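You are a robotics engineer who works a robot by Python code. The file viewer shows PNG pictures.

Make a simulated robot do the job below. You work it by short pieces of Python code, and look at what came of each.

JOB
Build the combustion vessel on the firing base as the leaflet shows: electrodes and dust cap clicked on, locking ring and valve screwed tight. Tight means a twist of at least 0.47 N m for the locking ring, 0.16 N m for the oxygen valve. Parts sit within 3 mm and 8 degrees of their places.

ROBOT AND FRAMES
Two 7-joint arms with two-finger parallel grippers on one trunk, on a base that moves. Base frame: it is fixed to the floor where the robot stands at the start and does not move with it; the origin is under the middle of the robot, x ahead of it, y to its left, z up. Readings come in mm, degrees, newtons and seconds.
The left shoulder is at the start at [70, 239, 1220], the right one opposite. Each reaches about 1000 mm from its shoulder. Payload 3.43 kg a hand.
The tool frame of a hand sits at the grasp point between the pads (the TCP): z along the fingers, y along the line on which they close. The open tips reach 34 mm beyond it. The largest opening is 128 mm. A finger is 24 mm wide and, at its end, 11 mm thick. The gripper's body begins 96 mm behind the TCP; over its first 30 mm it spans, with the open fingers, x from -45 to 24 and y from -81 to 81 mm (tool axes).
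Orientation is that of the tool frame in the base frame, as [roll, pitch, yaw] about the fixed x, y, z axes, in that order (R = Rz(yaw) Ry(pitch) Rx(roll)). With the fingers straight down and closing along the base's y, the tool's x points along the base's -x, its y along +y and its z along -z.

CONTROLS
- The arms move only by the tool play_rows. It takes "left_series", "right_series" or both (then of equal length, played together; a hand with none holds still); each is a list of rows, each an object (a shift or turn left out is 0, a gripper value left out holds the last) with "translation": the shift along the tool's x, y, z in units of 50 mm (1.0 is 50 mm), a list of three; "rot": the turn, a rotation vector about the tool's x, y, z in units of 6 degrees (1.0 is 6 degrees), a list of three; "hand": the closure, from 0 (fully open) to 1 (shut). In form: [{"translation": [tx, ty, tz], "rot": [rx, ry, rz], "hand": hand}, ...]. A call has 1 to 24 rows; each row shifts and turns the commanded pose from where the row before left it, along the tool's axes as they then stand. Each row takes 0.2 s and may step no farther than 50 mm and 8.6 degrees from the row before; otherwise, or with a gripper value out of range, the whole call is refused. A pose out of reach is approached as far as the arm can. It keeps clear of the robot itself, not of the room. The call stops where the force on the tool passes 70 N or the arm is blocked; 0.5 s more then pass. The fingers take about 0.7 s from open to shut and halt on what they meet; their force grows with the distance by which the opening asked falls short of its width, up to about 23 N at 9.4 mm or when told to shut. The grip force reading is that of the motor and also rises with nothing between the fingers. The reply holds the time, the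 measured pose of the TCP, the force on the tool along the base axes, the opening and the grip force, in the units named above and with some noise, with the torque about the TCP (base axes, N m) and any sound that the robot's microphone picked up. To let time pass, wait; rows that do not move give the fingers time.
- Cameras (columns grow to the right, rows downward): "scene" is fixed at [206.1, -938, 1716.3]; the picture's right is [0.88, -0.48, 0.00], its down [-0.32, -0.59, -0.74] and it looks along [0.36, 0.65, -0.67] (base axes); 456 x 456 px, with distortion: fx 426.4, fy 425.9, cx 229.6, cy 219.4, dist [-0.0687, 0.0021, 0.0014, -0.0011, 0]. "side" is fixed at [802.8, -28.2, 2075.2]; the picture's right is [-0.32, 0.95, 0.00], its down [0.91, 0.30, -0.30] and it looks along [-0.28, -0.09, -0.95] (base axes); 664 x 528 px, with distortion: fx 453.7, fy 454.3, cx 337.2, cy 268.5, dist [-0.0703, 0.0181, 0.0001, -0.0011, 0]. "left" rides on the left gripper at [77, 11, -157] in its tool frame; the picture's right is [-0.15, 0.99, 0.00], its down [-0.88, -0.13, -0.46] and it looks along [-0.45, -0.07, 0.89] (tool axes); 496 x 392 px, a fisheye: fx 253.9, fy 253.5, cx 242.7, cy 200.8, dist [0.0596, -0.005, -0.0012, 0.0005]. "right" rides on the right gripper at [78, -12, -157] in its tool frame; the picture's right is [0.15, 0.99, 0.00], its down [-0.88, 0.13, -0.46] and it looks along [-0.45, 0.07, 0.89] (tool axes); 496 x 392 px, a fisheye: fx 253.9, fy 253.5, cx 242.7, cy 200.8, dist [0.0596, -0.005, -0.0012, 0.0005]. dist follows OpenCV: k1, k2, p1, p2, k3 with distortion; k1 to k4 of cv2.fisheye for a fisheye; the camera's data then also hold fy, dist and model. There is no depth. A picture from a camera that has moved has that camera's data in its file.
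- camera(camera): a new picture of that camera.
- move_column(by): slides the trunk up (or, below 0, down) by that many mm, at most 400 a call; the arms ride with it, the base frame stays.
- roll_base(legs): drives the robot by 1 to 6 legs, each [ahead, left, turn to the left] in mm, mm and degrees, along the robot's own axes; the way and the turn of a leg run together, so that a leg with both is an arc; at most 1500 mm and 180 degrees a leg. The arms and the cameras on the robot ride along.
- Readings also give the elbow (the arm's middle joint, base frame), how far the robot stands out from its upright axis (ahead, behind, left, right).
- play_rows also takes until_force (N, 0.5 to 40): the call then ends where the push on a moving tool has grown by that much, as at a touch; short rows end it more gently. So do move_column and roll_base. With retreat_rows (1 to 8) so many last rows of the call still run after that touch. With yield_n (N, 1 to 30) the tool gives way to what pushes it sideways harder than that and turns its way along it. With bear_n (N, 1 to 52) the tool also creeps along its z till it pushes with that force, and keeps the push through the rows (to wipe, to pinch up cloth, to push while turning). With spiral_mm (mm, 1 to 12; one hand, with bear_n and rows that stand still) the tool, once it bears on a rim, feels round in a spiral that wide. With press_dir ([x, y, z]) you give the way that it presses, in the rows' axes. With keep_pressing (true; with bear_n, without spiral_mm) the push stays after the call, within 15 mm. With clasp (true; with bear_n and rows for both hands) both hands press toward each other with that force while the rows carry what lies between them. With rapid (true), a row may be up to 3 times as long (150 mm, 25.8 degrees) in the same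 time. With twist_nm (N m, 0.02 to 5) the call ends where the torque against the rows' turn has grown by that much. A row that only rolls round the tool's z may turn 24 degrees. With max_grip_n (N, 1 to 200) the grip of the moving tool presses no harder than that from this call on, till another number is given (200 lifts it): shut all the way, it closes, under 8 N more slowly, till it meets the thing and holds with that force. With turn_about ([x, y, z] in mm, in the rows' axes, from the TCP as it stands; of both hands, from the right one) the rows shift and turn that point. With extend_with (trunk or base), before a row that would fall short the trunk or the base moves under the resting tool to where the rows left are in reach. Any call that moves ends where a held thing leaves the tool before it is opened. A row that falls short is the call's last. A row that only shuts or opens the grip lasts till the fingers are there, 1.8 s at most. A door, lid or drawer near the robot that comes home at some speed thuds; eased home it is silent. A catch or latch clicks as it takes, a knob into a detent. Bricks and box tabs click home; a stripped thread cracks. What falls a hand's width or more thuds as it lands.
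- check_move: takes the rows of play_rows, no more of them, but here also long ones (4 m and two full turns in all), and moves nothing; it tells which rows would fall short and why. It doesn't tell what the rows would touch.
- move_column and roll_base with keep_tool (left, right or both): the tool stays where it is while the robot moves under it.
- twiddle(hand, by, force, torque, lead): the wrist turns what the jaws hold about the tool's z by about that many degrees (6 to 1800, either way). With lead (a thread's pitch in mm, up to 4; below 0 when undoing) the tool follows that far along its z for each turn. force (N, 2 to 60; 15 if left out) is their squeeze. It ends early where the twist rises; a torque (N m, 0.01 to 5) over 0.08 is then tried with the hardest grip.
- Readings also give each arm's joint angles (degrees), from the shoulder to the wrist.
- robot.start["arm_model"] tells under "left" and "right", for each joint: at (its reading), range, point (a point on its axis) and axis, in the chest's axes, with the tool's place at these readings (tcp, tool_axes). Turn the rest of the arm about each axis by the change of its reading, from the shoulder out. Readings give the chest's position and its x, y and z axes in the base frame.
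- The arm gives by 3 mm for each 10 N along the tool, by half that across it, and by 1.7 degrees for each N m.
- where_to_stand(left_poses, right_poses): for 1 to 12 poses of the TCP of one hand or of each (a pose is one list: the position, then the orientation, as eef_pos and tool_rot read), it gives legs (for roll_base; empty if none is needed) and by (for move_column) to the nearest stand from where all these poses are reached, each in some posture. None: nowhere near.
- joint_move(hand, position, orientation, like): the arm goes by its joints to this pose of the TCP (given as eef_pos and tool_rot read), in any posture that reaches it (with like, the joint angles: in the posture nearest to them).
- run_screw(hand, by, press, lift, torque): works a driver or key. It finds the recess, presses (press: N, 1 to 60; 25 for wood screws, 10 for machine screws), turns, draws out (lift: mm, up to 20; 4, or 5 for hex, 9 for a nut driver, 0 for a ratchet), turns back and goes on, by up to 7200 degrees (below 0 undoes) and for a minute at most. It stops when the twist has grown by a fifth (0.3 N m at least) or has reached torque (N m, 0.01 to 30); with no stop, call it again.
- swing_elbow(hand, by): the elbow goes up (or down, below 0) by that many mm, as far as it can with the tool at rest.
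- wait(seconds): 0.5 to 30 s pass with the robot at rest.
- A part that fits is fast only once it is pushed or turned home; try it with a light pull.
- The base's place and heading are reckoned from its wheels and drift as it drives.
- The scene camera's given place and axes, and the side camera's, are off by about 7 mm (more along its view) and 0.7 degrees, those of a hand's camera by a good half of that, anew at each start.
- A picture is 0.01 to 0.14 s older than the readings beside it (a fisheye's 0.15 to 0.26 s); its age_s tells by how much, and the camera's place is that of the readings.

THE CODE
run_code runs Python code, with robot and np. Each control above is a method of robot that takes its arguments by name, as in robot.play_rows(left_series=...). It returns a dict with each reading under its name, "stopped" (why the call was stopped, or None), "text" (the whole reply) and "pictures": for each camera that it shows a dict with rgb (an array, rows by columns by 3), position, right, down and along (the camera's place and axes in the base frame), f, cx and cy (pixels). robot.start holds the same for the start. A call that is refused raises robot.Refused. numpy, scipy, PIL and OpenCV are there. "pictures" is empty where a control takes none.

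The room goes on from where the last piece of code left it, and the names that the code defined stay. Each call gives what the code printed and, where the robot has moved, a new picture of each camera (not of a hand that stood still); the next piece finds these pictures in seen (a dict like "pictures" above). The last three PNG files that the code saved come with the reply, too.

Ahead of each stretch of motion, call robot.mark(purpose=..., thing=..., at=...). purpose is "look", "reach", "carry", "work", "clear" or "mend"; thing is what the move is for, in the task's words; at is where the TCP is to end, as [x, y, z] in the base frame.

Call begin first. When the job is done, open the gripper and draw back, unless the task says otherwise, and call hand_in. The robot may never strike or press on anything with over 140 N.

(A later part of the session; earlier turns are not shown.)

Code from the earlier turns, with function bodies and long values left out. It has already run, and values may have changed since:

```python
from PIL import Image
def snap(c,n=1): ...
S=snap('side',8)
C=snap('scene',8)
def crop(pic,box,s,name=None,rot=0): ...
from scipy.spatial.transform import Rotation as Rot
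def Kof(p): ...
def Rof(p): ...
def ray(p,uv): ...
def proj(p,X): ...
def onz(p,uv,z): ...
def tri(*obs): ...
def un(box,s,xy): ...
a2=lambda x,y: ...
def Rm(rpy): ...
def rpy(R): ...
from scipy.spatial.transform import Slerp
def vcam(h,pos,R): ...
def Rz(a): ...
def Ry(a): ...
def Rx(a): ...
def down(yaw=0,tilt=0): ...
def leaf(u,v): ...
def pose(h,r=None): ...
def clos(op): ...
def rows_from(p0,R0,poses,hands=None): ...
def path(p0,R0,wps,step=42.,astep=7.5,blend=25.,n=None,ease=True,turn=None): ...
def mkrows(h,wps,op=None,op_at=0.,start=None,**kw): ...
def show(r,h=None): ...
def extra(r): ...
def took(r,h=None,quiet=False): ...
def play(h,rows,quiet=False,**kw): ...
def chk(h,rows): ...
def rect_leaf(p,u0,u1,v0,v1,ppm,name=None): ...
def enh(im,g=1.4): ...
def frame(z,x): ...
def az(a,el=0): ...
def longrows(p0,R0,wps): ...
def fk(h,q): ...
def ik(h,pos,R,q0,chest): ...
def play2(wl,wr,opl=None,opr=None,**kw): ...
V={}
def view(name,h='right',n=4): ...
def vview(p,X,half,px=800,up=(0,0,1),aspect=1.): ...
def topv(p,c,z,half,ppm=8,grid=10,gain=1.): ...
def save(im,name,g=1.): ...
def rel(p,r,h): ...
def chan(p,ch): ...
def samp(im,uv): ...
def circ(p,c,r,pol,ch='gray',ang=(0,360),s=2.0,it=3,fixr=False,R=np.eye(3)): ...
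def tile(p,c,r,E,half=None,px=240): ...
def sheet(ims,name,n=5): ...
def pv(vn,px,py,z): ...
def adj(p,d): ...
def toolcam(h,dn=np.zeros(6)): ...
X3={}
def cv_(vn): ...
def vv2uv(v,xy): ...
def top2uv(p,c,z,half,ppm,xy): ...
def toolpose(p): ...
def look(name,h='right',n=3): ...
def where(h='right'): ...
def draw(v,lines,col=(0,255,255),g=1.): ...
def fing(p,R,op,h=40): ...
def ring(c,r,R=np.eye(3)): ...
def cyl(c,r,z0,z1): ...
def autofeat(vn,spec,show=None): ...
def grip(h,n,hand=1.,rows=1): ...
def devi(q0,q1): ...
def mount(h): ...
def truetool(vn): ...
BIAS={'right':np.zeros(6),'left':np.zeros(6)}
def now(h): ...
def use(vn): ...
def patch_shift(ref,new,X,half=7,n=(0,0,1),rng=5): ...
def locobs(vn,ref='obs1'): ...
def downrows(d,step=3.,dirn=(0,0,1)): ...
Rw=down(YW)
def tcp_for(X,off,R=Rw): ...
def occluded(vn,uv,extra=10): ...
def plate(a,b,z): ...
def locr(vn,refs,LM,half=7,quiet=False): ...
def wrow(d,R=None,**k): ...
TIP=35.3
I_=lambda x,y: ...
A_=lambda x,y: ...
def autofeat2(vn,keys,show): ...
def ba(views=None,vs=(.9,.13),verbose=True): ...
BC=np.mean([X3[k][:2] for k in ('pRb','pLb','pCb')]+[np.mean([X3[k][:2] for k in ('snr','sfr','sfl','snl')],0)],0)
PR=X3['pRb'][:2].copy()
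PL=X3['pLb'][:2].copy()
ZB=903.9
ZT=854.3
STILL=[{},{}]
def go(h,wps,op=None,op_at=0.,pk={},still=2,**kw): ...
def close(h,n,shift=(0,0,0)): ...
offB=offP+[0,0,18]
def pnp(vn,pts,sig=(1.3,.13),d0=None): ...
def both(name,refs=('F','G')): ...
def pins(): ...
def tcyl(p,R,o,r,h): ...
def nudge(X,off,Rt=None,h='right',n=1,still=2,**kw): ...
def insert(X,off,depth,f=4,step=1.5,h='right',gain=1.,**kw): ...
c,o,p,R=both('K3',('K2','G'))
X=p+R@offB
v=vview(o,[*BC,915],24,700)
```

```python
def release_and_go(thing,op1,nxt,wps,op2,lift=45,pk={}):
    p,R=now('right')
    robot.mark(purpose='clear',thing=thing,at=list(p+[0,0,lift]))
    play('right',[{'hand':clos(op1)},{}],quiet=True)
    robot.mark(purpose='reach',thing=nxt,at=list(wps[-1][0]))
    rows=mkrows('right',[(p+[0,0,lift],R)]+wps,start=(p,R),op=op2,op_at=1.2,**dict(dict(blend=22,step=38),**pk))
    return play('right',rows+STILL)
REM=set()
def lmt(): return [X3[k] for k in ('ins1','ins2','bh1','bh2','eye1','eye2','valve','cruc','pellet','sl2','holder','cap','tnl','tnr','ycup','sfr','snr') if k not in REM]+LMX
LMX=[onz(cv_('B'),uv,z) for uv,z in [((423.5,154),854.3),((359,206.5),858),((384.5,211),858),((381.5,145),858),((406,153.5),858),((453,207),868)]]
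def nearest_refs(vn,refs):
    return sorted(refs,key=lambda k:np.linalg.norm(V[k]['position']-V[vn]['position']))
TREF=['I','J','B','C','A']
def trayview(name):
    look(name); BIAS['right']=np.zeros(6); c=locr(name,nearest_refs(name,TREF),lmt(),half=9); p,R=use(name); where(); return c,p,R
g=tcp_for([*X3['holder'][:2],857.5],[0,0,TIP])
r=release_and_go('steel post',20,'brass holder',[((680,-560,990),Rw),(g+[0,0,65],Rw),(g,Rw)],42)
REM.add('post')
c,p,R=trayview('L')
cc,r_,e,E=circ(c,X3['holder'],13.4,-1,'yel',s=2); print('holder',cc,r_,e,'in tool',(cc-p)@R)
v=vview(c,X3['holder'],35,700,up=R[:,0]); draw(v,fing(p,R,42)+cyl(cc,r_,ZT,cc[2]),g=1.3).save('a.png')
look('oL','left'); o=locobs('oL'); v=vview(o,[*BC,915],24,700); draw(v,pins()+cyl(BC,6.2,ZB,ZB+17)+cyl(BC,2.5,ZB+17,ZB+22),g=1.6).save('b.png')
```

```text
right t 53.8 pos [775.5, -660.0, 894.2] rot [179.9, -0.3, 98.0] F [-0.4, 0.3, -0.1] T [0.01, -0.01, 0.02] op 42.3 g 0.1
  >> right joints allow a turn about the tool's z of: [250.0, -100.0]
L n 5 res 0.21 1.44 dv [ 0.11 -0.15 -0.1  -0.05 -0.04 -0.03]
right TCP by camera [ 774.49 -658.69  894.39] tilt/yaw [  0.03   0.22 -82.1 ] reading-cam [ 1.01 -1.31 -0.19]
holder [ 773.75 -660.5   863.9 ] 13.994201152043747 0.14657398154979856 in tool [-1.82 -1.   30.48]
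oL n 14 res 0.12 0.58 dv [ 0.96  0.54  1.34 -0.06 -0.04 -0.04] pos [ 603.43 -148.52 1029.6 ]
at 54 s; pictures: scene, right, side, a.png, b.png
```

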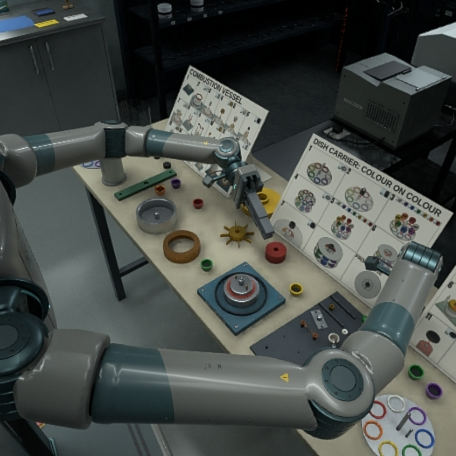

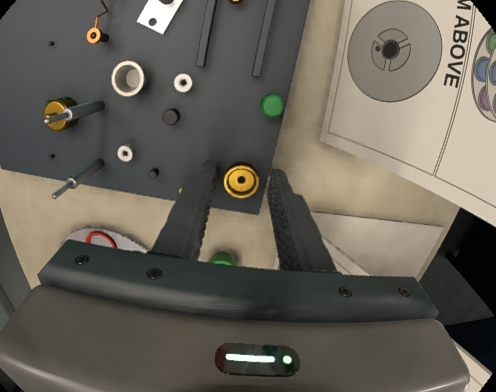

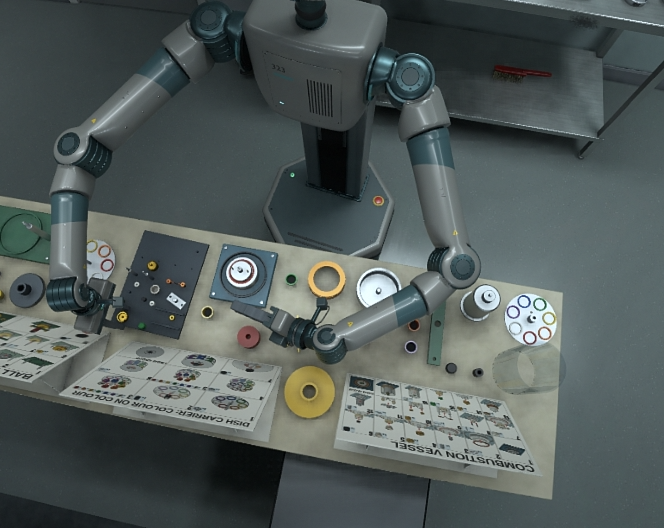

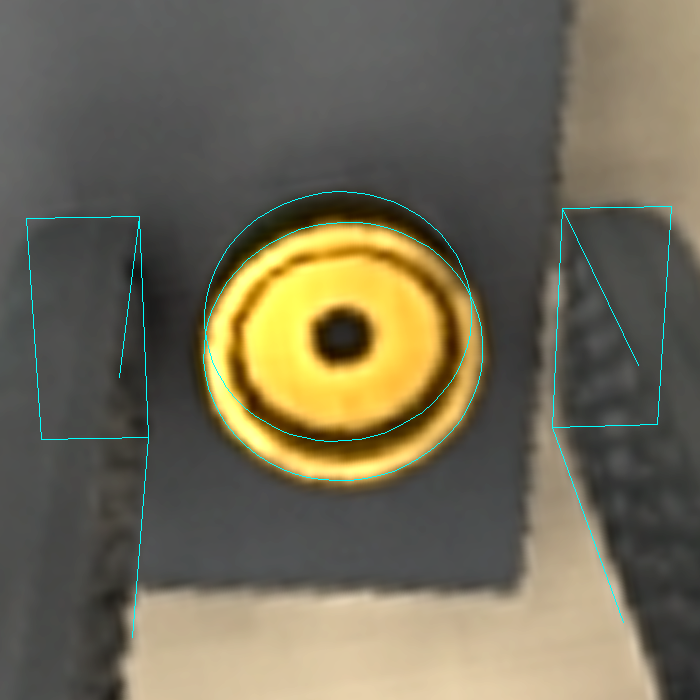

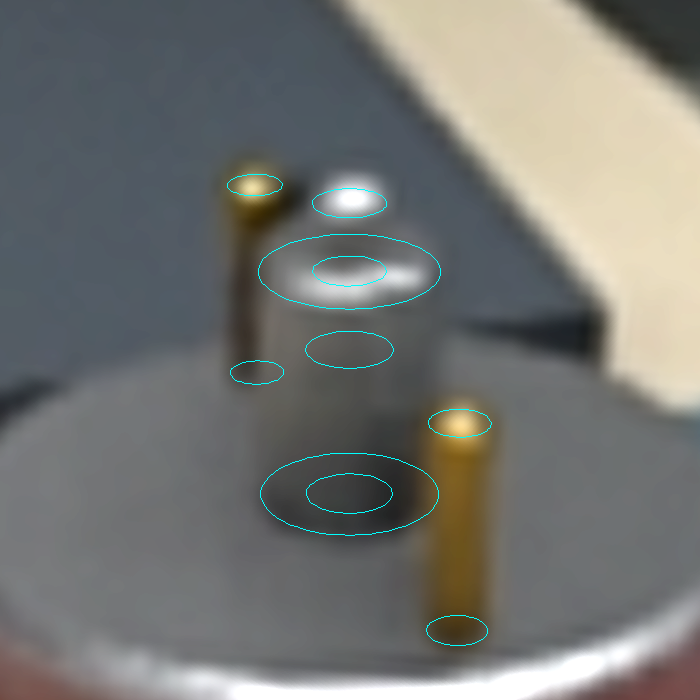

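```python
r=close('right',12,(-1,-1,1.8))
look('L2'); c=locr('L2',['L'],lmt(),half=9); p,R=use('L2')
cc,r_,e,E=circ(c,X3['holder'],13.9,-1,'yel',s=2,ang=[(45,150),(225,330)]); offH=(cc-p)@R; print('holder top in tool',offH,r_,e)
for zz in (858,859,860):
    c2,r2,e2,E2=circ(c,[cc[0],cc[1],zz],3,1,'r',s=1.5); print('hole',(c2-p)@R,r2,e2)
offB=offH+[0,0,9.6]; REM.add('holder')
def carry(thing,X,offB,zhover,Rt=Rw,lift=85,via=None,zpass=995):
    p,R=now('right'); hv=tcp_for([X[0],X[1],zhover],offB,Rt)
    robot.mark(purpose='carry',thing=thing,at=list(tcp_for(X,offB,Rt)))
    top=max(zpass,hv[2]+25); a=p.copy(); a[2]=max(p[2]+lift,top-15); b=hv.copy(); b[2]=max(hv[2]+28,top-10)
    mid=(a+b)/2; mid[2]=top+5
    if via is not None: mid[:2]=via
    Rm_=Slerp([0,1],Rot.from_matrix([R,Rt]))(.5).as_matrix()
    return go('right',[(a,R),(mid,Rm_),(b,Rt),(hv,Rt)],pk=dict(step=38,blend=22))
if 25<r['right_opening']<31:
    r=carry('brass holder',[*BC,921.5],offB,931,via=(650,-530))
    c,o,p,R=both('M',('K','F'))
    X=p+R@offB; print('holder bottom',X,'err',X[:2]-BC)
    def stack(): return cyl(PR,2,ZB,919)+cyl(PL,2,ZB,919)+cyl(BC,6.2,ZB,921.3)+cyl(BC,2.6,921.3,926)
    v=vview(c,[*BC,930],32,700,up=R[:,0]); draw(v,stack()+tcyl(p,R,offB,14.2,9.6),g=1.2).save('a.png')
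    v=vview(o,[*BC,926],30,800); draw(v,stack()+tcyl(p,R,offB,14.2,9.6)+fing(p,R,28.5),g=1.8).save('b.png')
```

```text
right t 55.0 pos [773.7, -661.0, 892.5] rot [-180.0, -0.3, 98.0] F [-1.0, 1.0, 0.9] T [-0.01, 0.03, -0.01] op 26.6 g 11.0
  >> right joints allow a turn about the tool's z of: [250.0, -100.0]
L2 n 12 res 0.09 1.1 dv [ 0.    0.6  -1.74  0.03  0.02 -0.03]
holder top in tool [-0.54  0.25 28.29] 13.983604655915109 0.14546065634369282
hole [-0.85  0.17 34.18] 3.289107234211821 0.1209375187047371
hole [-0.44  0.11 33.19] 3.271340968235218 0.11858880245977606
hole [-0.04  0.05 32.19] 3.2570529463945554 0.12297747015891071
right t 58.3 pos [556.2, -387.0, 967.0] rot [179.8, 0.1, 97.9] F [-0.4, -0.8, -0.4] T [0.02, 0.0, 0.03] op 26.6 g 10.7
  >> right joints allow a turn about the tool's z of: [190.0, -150.0]
M n 14 res 0.19 1.3 dv [-0.17  2.16 -1.89  0.07 -0.01  0.12]
right TCP by camera [ 555.53 -386.81  968.4 ] tilt/yaw [  0.    -0.2  -82.12] reading-cam [ 0.67 -0.19 -1.4 ]
oM n 14 res 0.14 0.99 dv [ 1.24  0.48  0.95 -0.02 -0.01 -0.04] pos [ 603.29 -147.7  1029.2 ]
holder bottom [ 555.86 -387.44  930.52] err [-0.1 -0.5]
at 58 s; pictures: scene, right, side, a.png, b.png
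```

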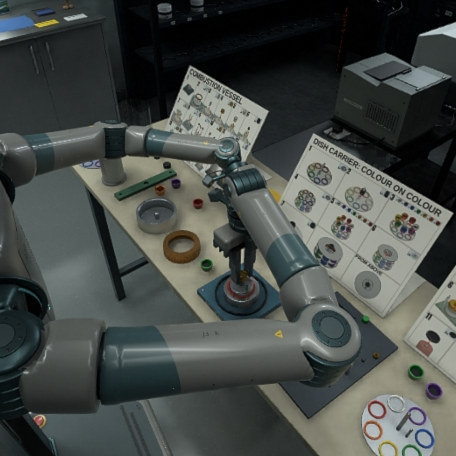

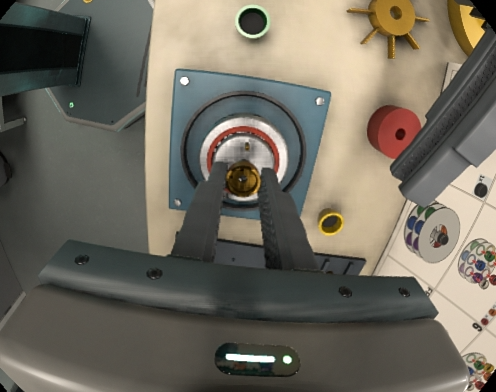

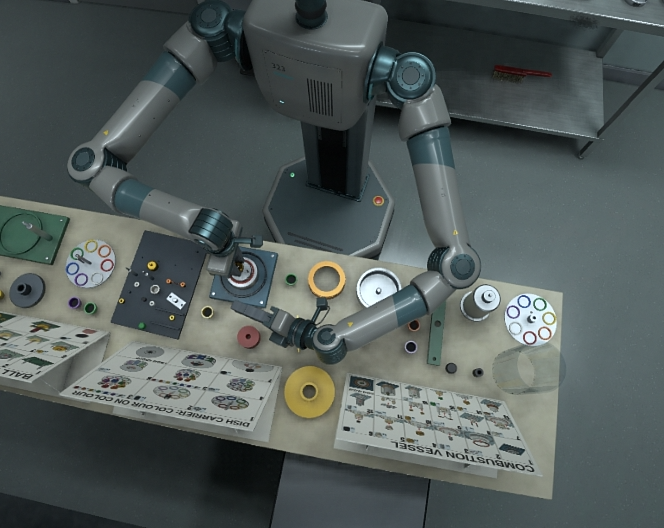

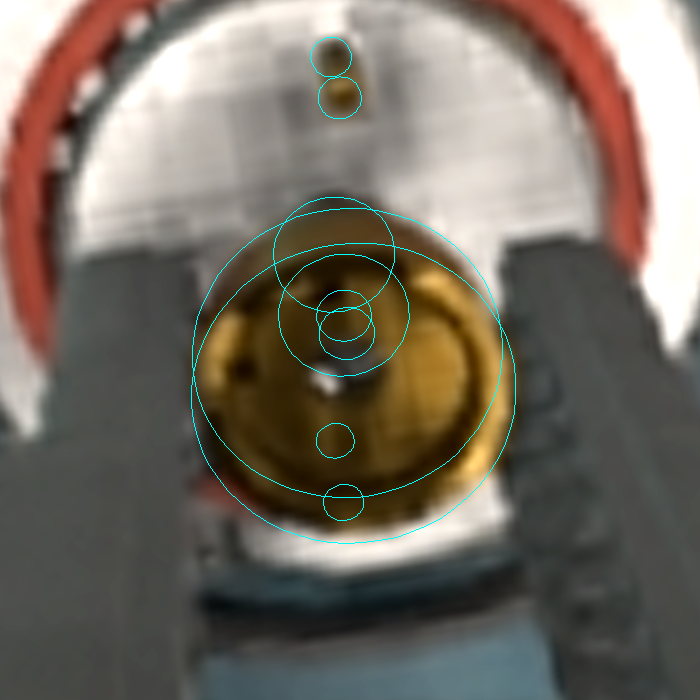

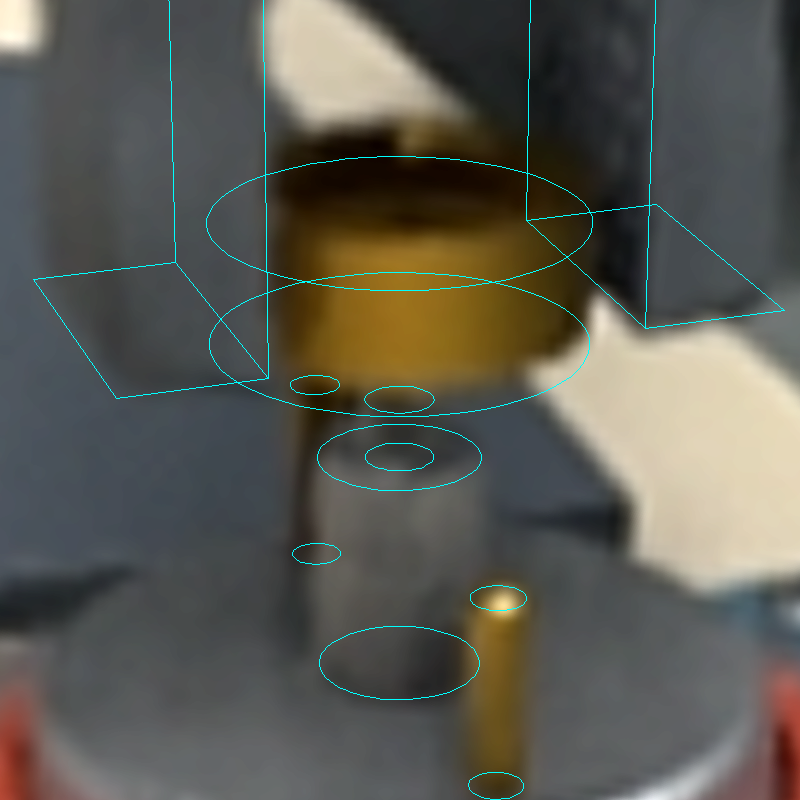

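```python
ims=[Image.fromarray(enh(np.array(crop(V[k],(213,150,273,210),10)),g)) for k,g in (('L2',1.),('M',1.4))]; sheet(ims,'a.png')
v=vview(o,[*BC,932],24,800); save(v,'b.png',2.4)
v=vview(cv_('D'),X3['holder'],20,500); draw(v,cyl(X3['holder'],14,ZT,863.9),g=1.3); v2=vview(cv_('A'),X3['holder'],20,500); draw(v2,cyl(X3['holder'],14,ZT,863.9),g=1.3); sheet([v['im'],v2['im']],'c.png')
```

```text
at 58 s; pictures: a.png, b.png, c.png
```

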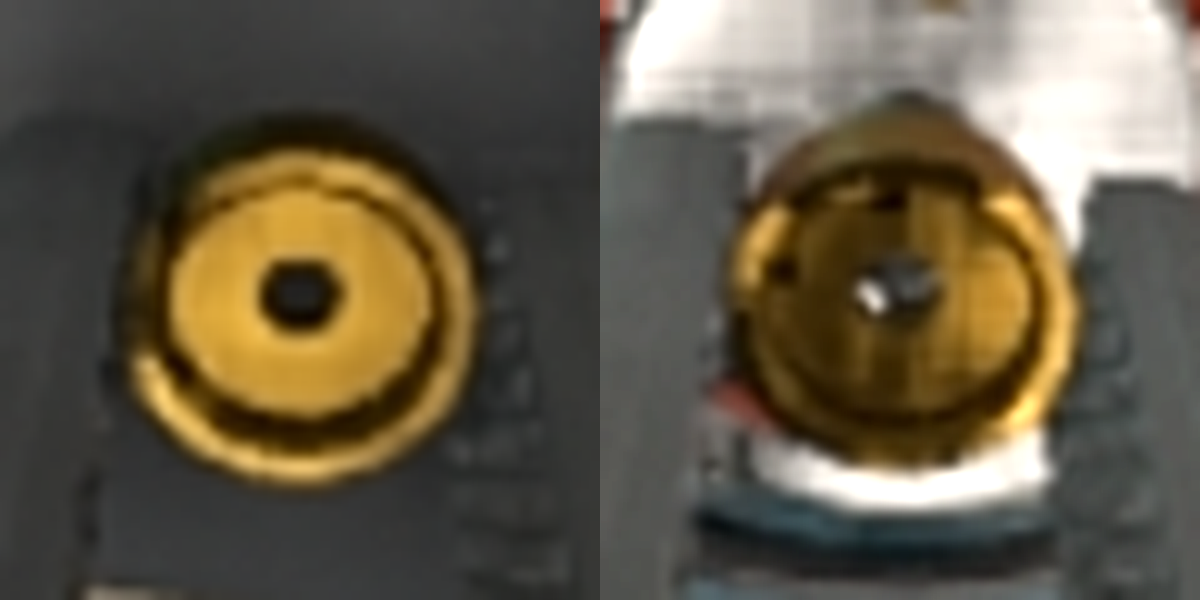

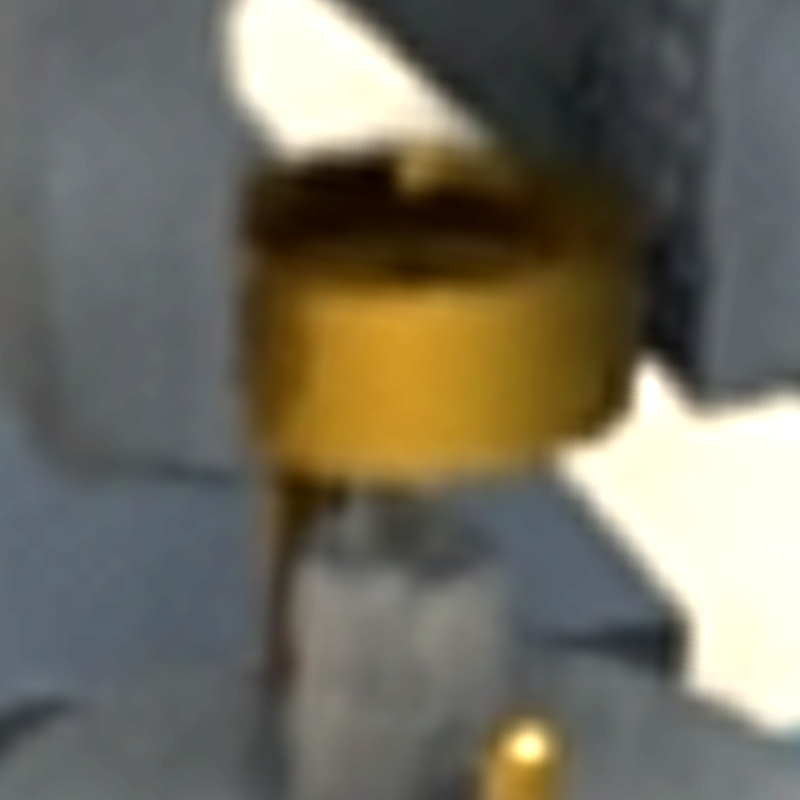

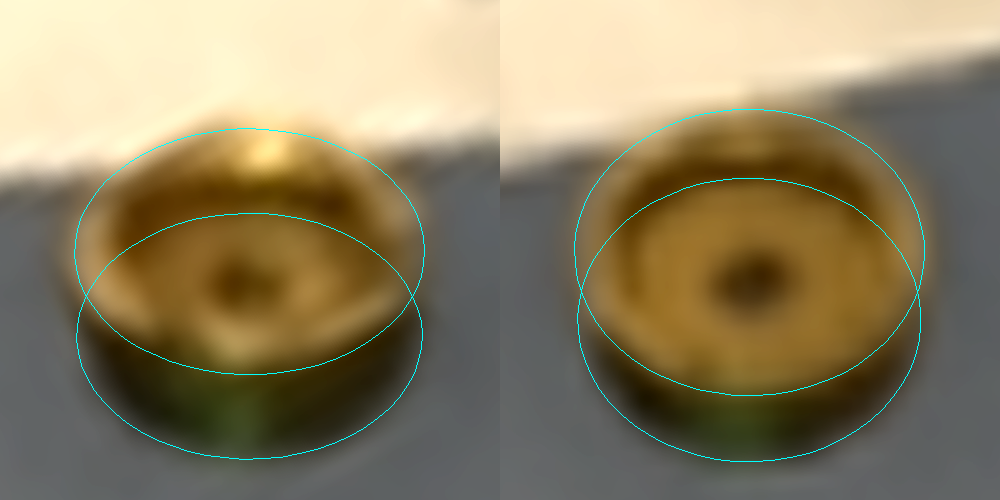

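```python
offB=np.array([1.0,.15,36.5])
print('err',(p+R@offB)[:2]-BC)
r=insert([*BC,0],offB,13,f=4,gain=1.1)
c,o,p,R=both('M2',('M','K'))
X=p+R@offB; print('holder bottom',X,'err',X[:2]-BC)
v=vview(o,[*BC,926],26,800); draw(v,stack()+cyl(BC,14.2,921.3,932),g=2.).save('b.png')
crop(V['M2'],(213,150,273,210),10,'a.png')
```

```text
err [-0.4   1.02]
right t 60.6 pos [556.4, -388.8, 960.7] rot [179.8, 0.2, 97.9] F [0.5, 1.1, -0.4] T [-0.02, -0.01, -0.04] op 26.6 g 11.0
STOPPED stopped in row 9 (right hand): the force on the tool changed by as much as was asked; the commanded pose now lies on the row's line, as far along as the tool got
  >> right joints allow a turn about the tool's z of: [190.0, -150.0] | stopped in row 9 (right hand): the force on the tool changed by as much as was asked; the commanded pose now lies on the row's line, as far along as the tool got
right t 61.1 pos [556.2, -388.8, 960.7] rot [179.8, 0.2, 97.9] F [0.0, 0.8, 0.1] T [-0.02, 0.0, -0.03] op 26.6 g 10.8
M2 n 14 res 0.1 1.58 dv [ 0.95 -0.22  1.16 -0.02  0.   -0.06]
right TCP by camera [ 555.5  -388.07  959.12] tilt/yaw [  0.09  -0.2  -82.13] reading-cam [ 0.7  -0.73  1.58]
oM2 n 13 res 0.13 0.71 dv [ 1.11  0.57  1.06 -0.05 -0.05 -0.04] pos [ 603.29 -147.71 1029.52]
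holder bottom [ 555.59 -387.18  922.61] err [-0.37 -0.24]
at 61 s; pictures: scene, right, side, b.png, a.png
```

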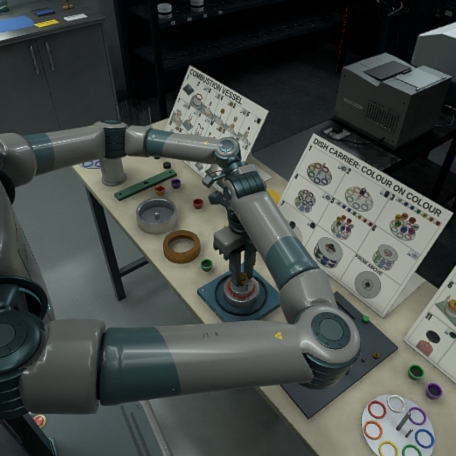

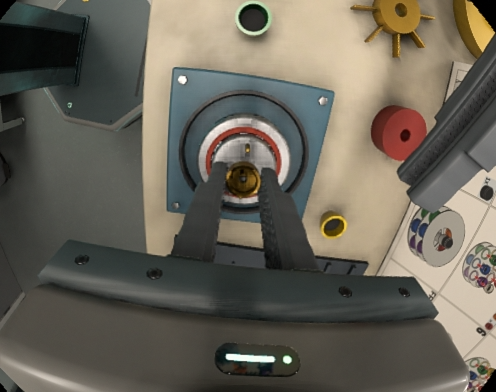

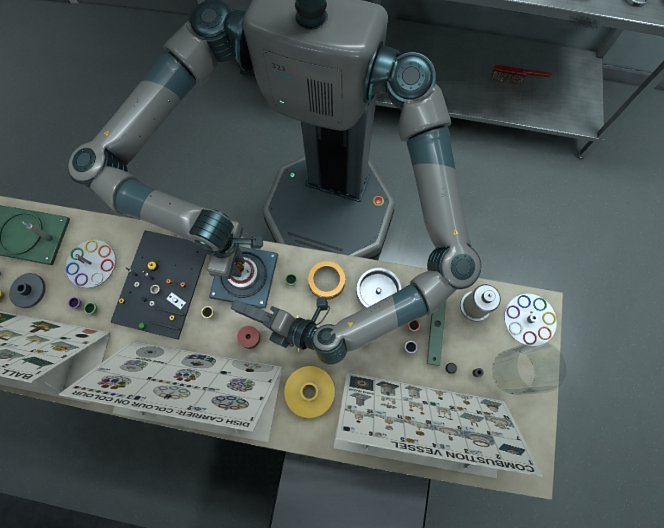

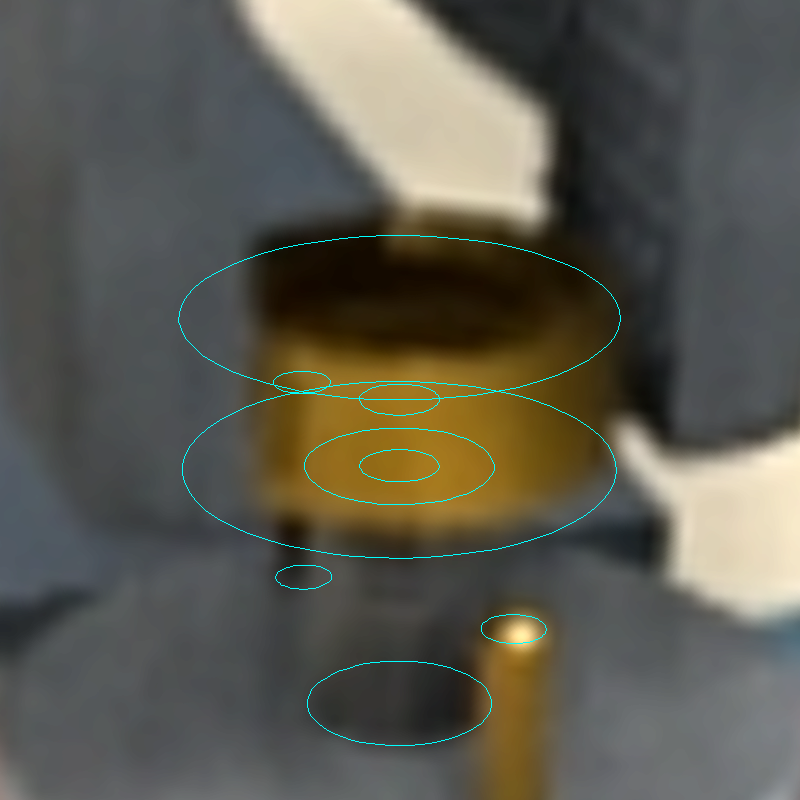

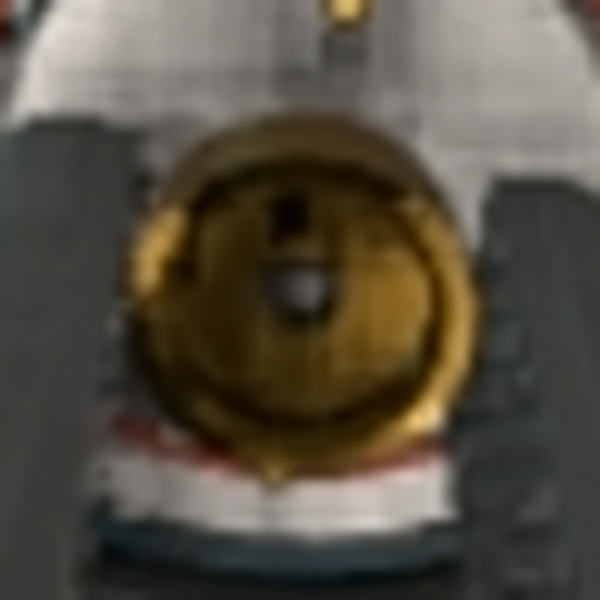

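```python
TREF=['L','I','J','B','C','A']
g=tcp_for([*X3['cruc'][:2],864.5],[0,0,TIP])
r=release_and_go('brass holder',36,'crucible',[((630,-510,990),Rw),(g+[0,0,75],Rw),(g,Rw)],36,lift=35)
c,p,R=trayview('N')
cc,r_,e,E=circ(c,X3['cruc'],12.5,-1,'gray',s=2); print('crucible',cc,r_,e,'in tool',(cc-p)@R)
v=vview(c,X3['cruc'],40,700,up=R[:,0]); draw(v,fing(p,R,36)+[ring(cc,r_),ring([cc[0],cc[1],ZT],9.5)],g=1.2).save('a.png')
look('oN','left'); o=locobs('oN'); v=vview(o,[*BC,922],24,700); draw(v,pins()+cyl(BC,6.2,ZB,922)+cyl(BC,14.2,922,933),g=1.6).save('b.png')
v=vview(o,X3['cruc'],40,700); draw(v,fing(p,R,36)+[ring(cc,r_),ring([cc[0],cc[1],ZT],9.5)],g=1.6).save('c.png')
```

```text
right t 64.9 pos [674.0, -603.0, 899.2] rot [179.9, 0.2, 97.9] F [0.6, -0.3, 0.7] T [-0.01, 0.01, -0.01] op 35.5 g 0.1
  >> right joints allow a turn about the tool's z of: [230.0, -120.0]
N n 12 res 0.32 1.83 dv [ 0.66  0.03 -1.55 -0.07 -0.03  0.12]
right TCP by camera [ 673.47 -602.77  899.94] tilt/yaw [ -0.02  -0.07 -81.92] reading-cam [ 0.53 -0.23 -0.74]
crucible [ 674.19 -602.71  871.15] 12.606861639736286 0.14200627604449 in tool [-0.01  0.73 28.79]
oN n 14 res 0.12 0.5 dv [ 1.22  0.69  1.26 -0.06 -0.04 -0.01] pos [ 603.49 -148.52 1029.61]
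at 65 s; pictures: scene, right, side, a.png, b.png, c.png
```

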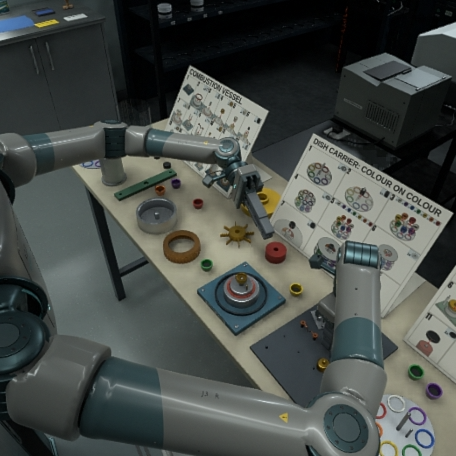

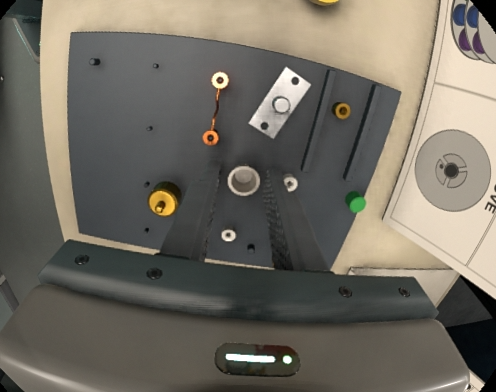

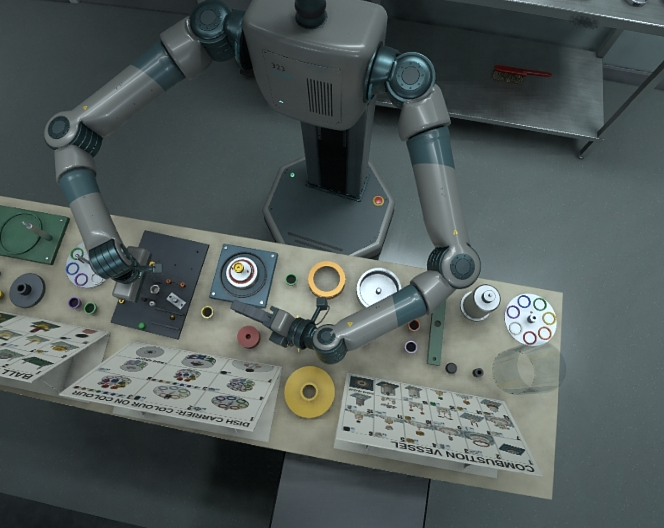

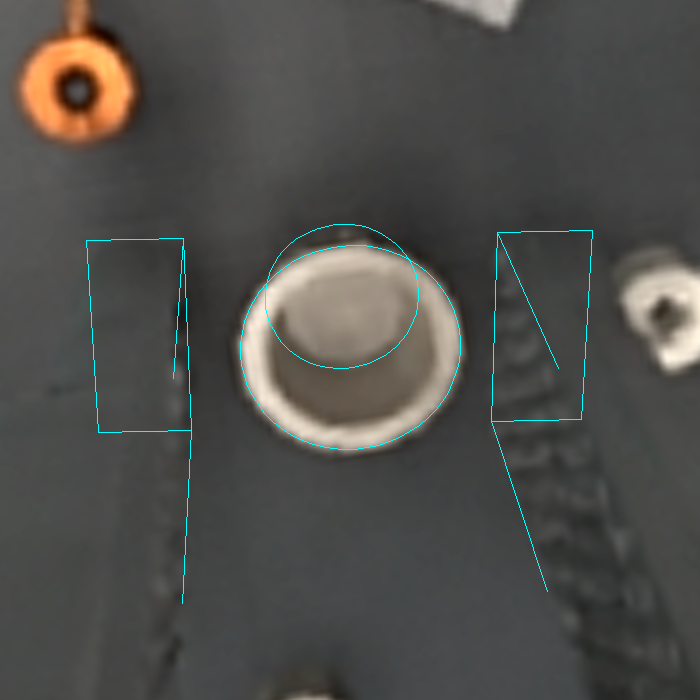

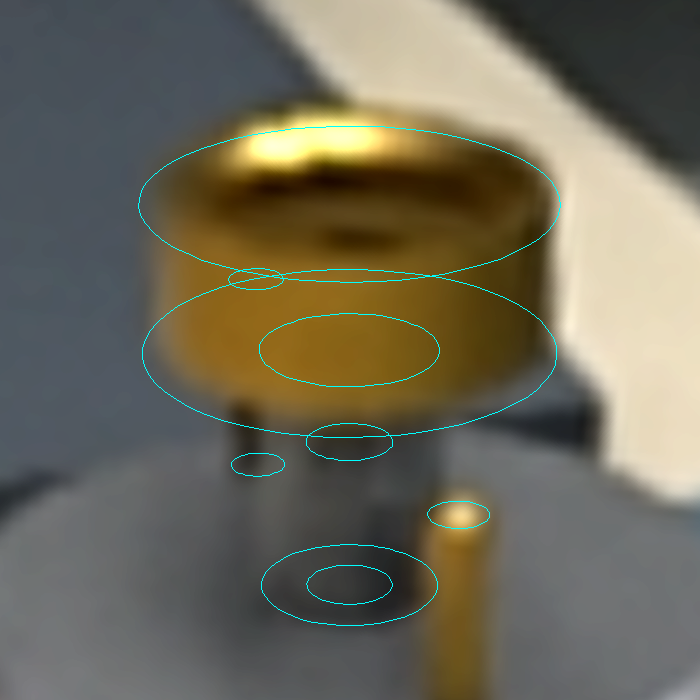

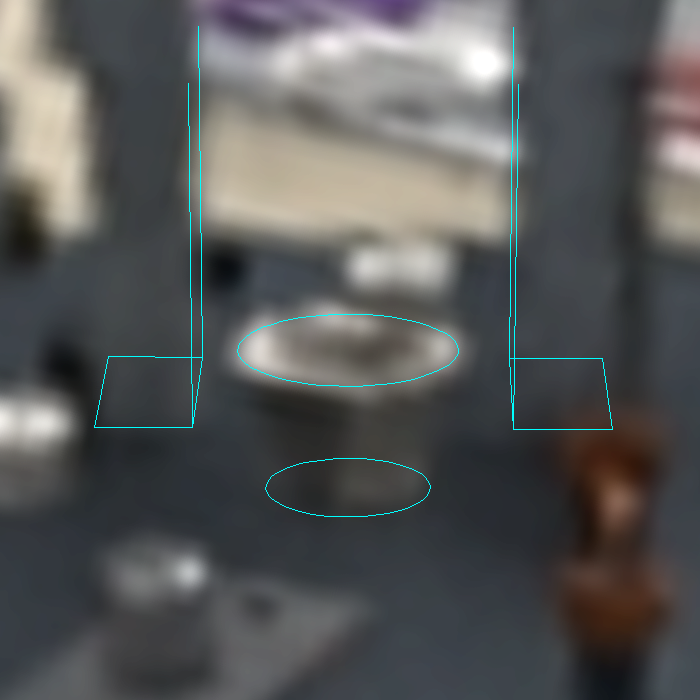

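```python
r=close('right',9,(0,.7,0))
look('N2'); c=locr('N2',['N'],lmt(),half=9); p,R=use('N2')
cc,r_,e,E=circ(c,X3['cruc'],12.5,-1,'gray',s=2); offC=(cc-p)@R; print('crucible top in tool',offC,r_,e)
offB=offC+[0,0,16.5]; REM.add('cruc'); TREF=['N']+TREF
def stack(): return cyl(PR,2,ZB,919)+cyl(PL,2,ZB,919)+cyl(BC,6.2,ZB,922.3)+cyl(BC,13.7,922.5,934.3)
def inhand(a,b,name,box=(213,150,273,210),g=(1,1)):
    sheet([Image.fromarray(enh(np.array(crop(V[k],box,600/(box[2]-box[0]))),gg)) for k,gg in zip((a,b),g)],name)
if 21<r['right_opening']<28:
    r=carry('crucible',[*BC,927],offB,938)
    c,o,p,R=both('O',('M','K','F'))
    X=p+R@offB; print('crucible bottom',X,'err',X[:2]-BC)
    inhand('N2','O','a.png')
    v=vview(o,[*BC,938],30,800); draw(v,stack()+[ring(p+R@offC,12.5,R),ring(X,9.5,R)]+fing(p,R,25),g=1.8).save('b.png')
```

```text
right t 66.1 pos [675.4, -603.1, 900.9] rot [-180.0, 0.0, 97.9] F [0.2, -0.2, 0.9] T [-0.02, 0.02, 0.01] op 23.7 g 7.8
  >> right joints allow a turn about the tool's z of: [230.0, -120.0]
N2 n 13 res 0.05 0.21 dv [-0.19  0.04 -0.37 -0.05 -0.06  0.16]
crucible top in tool [-0.98  0.1  29.25] 12.53756547041292 0.1594370389843536
right t 69.1 pos [556.1, -387.1, 983.9] rot [180.0, -0.3, 97.9] F [0.7, -0.7, -0.3] T [-0.02, 0.01, -0.01] op 23.7 g 7.8
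  >> right joints allow a turn about the tool's z of: [190.0, -150.0]
O n 14 res 0.19 0.87 dv [-0.04  0.55  0.2   0.04 -0.01  0.05]
right TCP by camera [ 556.1  -387.56  984.26] tilt/yaw [ -0.04   0.19 -82.09] reading-cam [ 0.    0.46 -0.36]
oO n 14 res 0.19 1.57 dv [ 1.27  0.9   1.17 -0.03 -0.09 -0.01] pos [ 603.55 -147.77 1029.55]
crucible bottom [ 556.28 -388.37  938.51] err [ 0.32 -1.43]
at 69 s; pictures: scene, right, side, a.png, b.png
```

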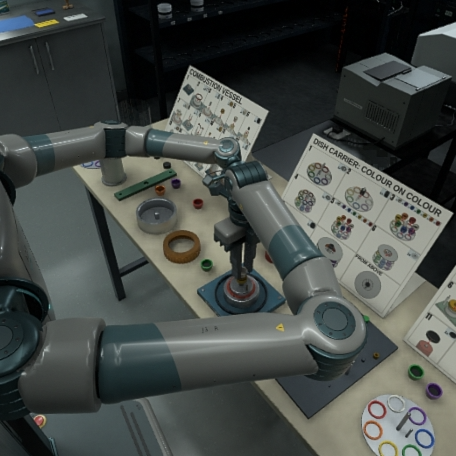

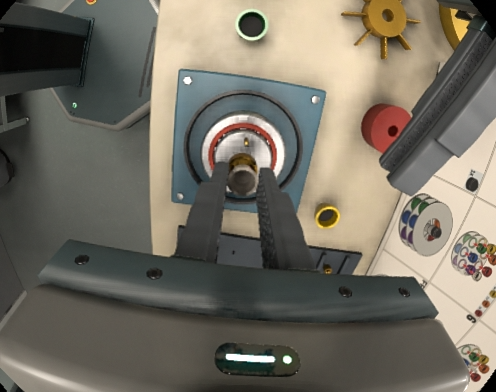

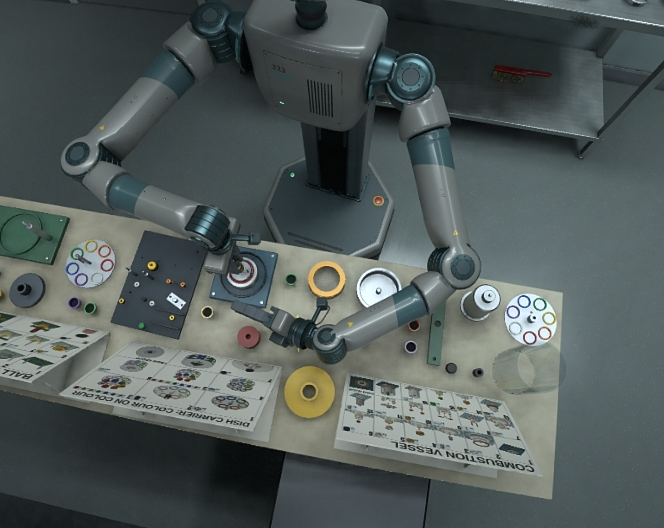

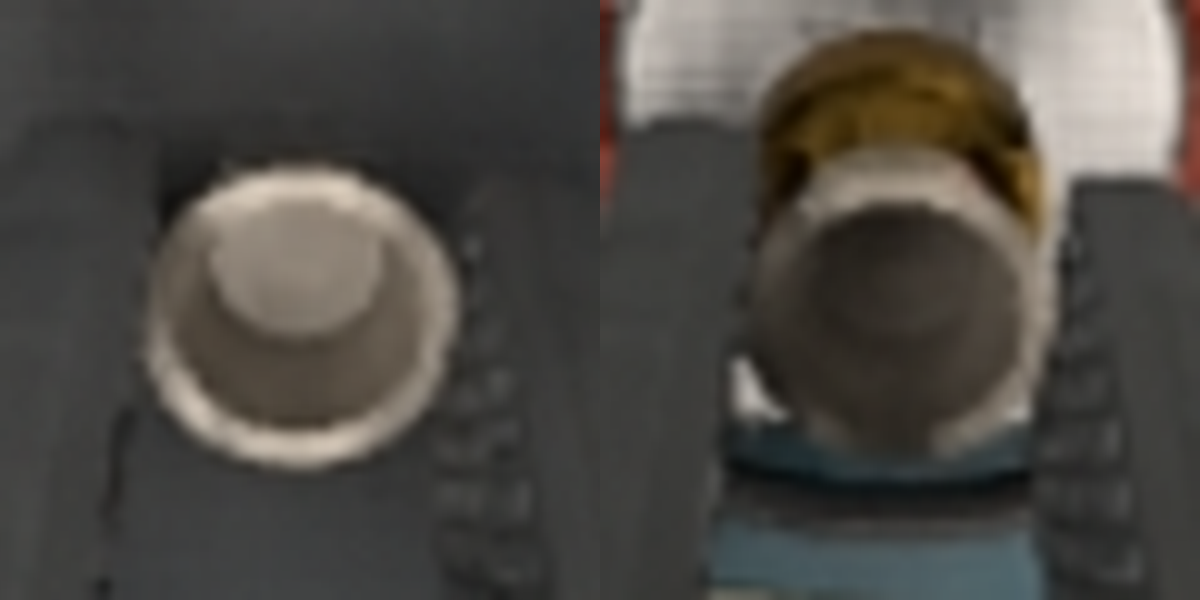

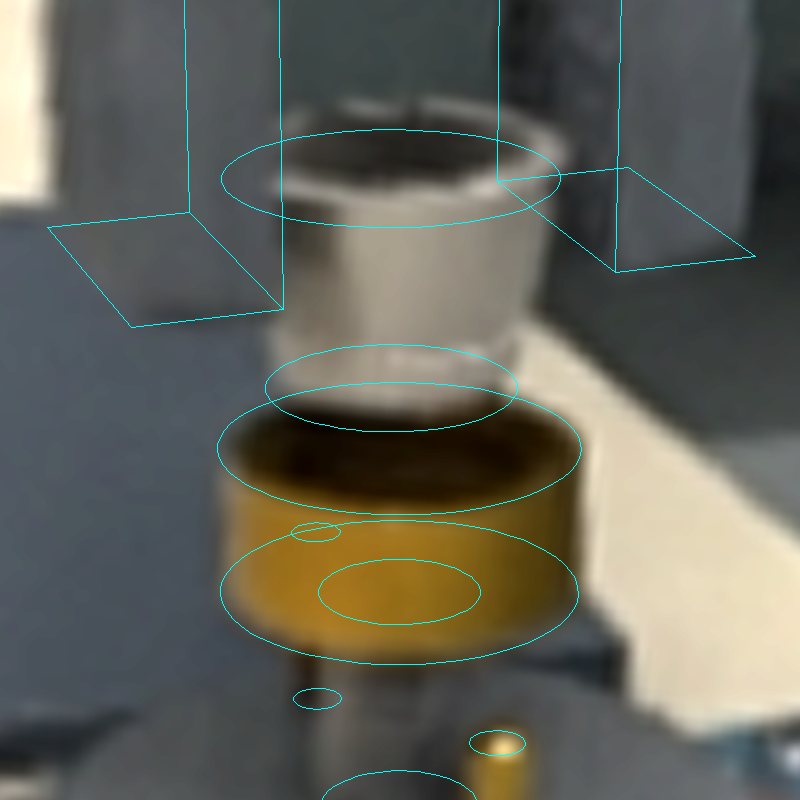

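```python
offB=np.array([.2,.1,44.2])
r=insert([*BC,0],offB,15,f=3)
c,o,p,R=both('O2',('O','M'))
X=p+R@offB; print('crucible bottom',X,'err',X[:2]-BC)
v=vview(o,[*BC,934],28,800); draw(v,stack(),g=1.8).save('b.png')
inhand('O','O2','a.png')
```

```text
right t 71.5 pos [556.0, -386.4, 974.8] rot [180.0, -0.3, 97.9] F [0.4, 0.4, 0.5] T [0.03, 0.01, 0.01] op 23.7 g 7.9
STOPPED stopped in row 10 (right hand): the force on the tool changed by as much as was asked; the commanded pose now lies on the row's line, as far along as the tool got
  >> right joints allow a turn about the tool's z of: [190.0, -150.0] | stopped in row 10 (right hand): the force on the tool changed by as much as was asked; the commanded pose now lies on the row's line, as far along as the tool got
right t 72.0 pos [555.9, -386.4, 974.8] rot [180.0, -0.3, 97.9] F [0.2, -0.4, -0.9] T [0.0, -0.02, -0.03] op 23.7 g 8.2
O2 n 14 res 0.22 1.0 dv [-1.15  0.6  -0.05  0.01 -0.02  0.03]
right TCP by camera [ 555.89 -386.92  973.46] tilt/yaw [ -0.03   0.15 -82.14] reading-cam [0.01 0.52 1.34]
oO2 n 14 res 0.2 2.13 dv [ 1.16  0.53  0.99 -0.02 -0.05  0.  ] pos [ 603.23 -147.65 1029.48]
crucible bottom [ 555.93 -386.59  929.26] err [-0.03  0.35]
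at 72 s; pictures: scene, right, side, b.png, a.png
```

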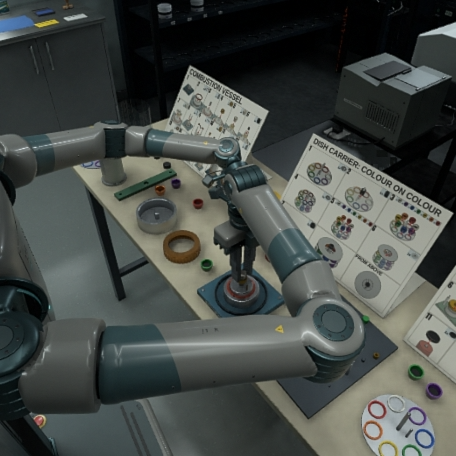

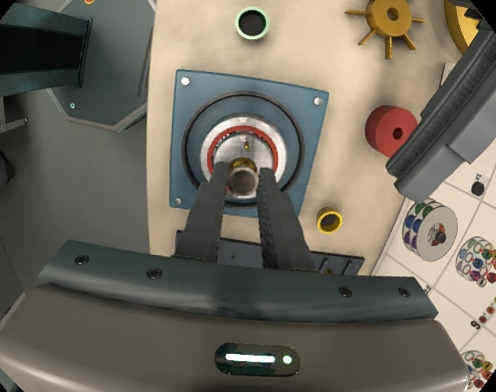

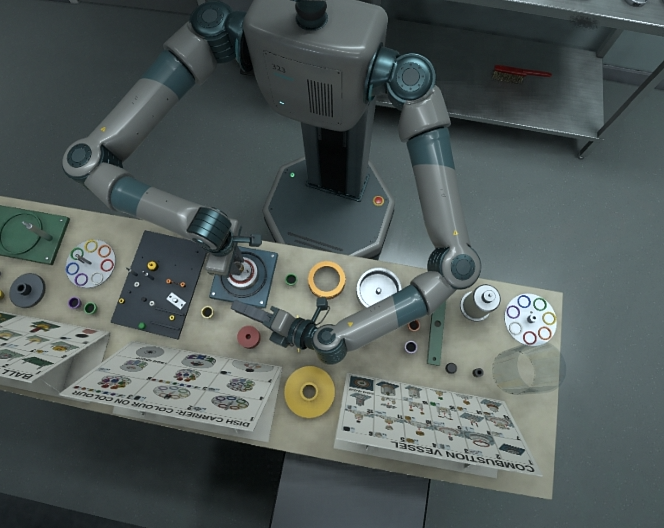

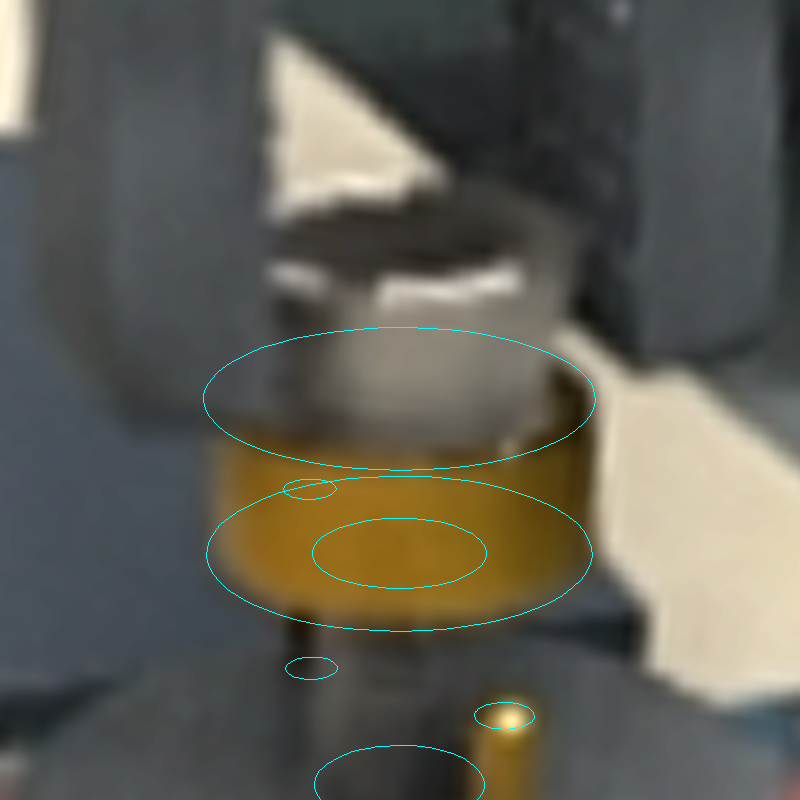

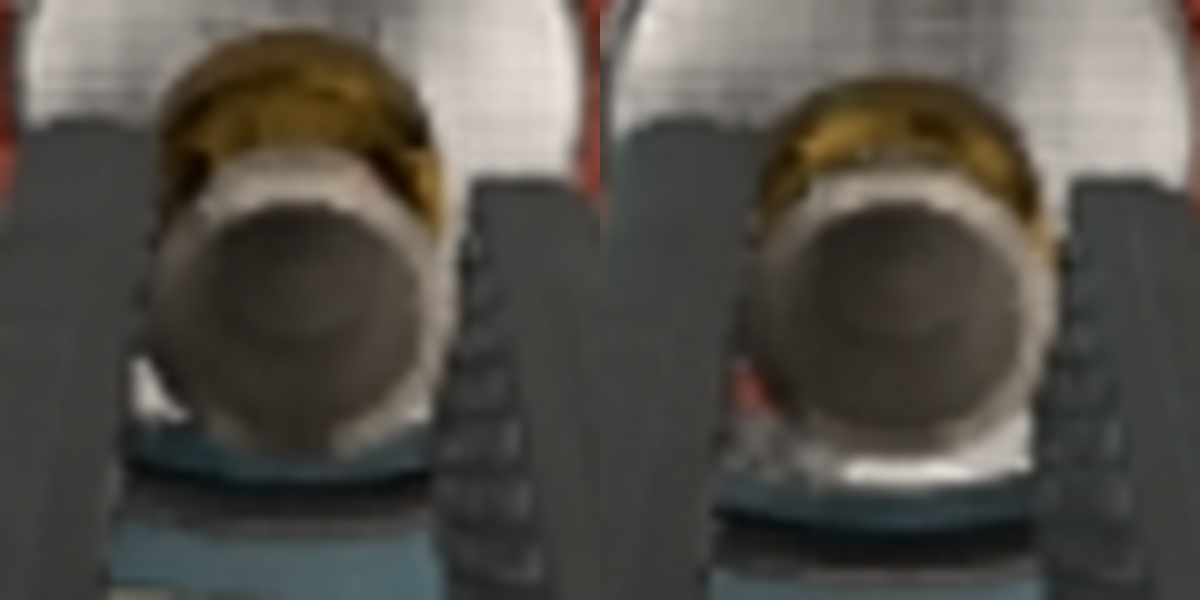

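```python
g=tcp_for([*X3['pellet'][:2],859.3],[0,0,TIP])
r=release_and_go('crucible',33,'pellet',[((640,-510,1005),Rw),(g+[0,0,75],Rw),(g,Rw)],24,lift=30)
c,p,R=trayview('P')
cc,r_,e,E=circ(c,X3['pellet'],5.8,-1,'red',s=2); print('pellet',cc,r_,e,'in tool',(cc-p)@R)
v=vview(c,X3['pellet'],25,700,up=R[:,0]); draw(v,fing(p,R,24)+cyl(X3['pellet'],6,ZT,863),g=2).save('a.png')
look('oP','left'); o=locobs('oP'); v=vview(o,[*BC,930],28,700); draw(v,stack()+[ring([*BC,945.5],12.5)],g=1.6).save('b.png')
ims=[]
for vn in ('oP','D','L','A'):
    v=vview(cv_(vn),X3['pellet']-[0,0,4],15,300); ims.append(draw(v,cyl(X3['pellet'],6,ZT,863),g=2.2))
sheet(ims,'c.png')
```

```text
right t 75.8 pos [712.7, -624.3, 896.5] rot [179.8, -0.1, 98.0] F [0.5, 0.2, 0.0] T [0.0, -0.01, 0.0] op 24.6 g 0.1
  >> right joints allow a turn about the tool's z of: [230.0, -110.0]
P n 11 res 0.42 0.97 dv [ 0.48  0.05 -1.84 -0.08  0.04  0.01]
right TCP by camera [ 711.71 -623.09  897.27] tilt/yaw [  0.04   0.04 -81.91] reading-cam [ 0.99 -1.21 -0.77]
pellet [ 709.46 -625.15  863.24] 5.418805986588091 0.3890241302309939 in tool [-1.75 -2.54 34.02]
oP n 14 res 0.12 2.07 dv [ 1.18  0.53  1.25 -0.03 -0.05 -0.02] pos [ 603.33 -148.58 1029.61]
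at 76 s; pictures: scene, right, side, a.png, b.png, c.png
```

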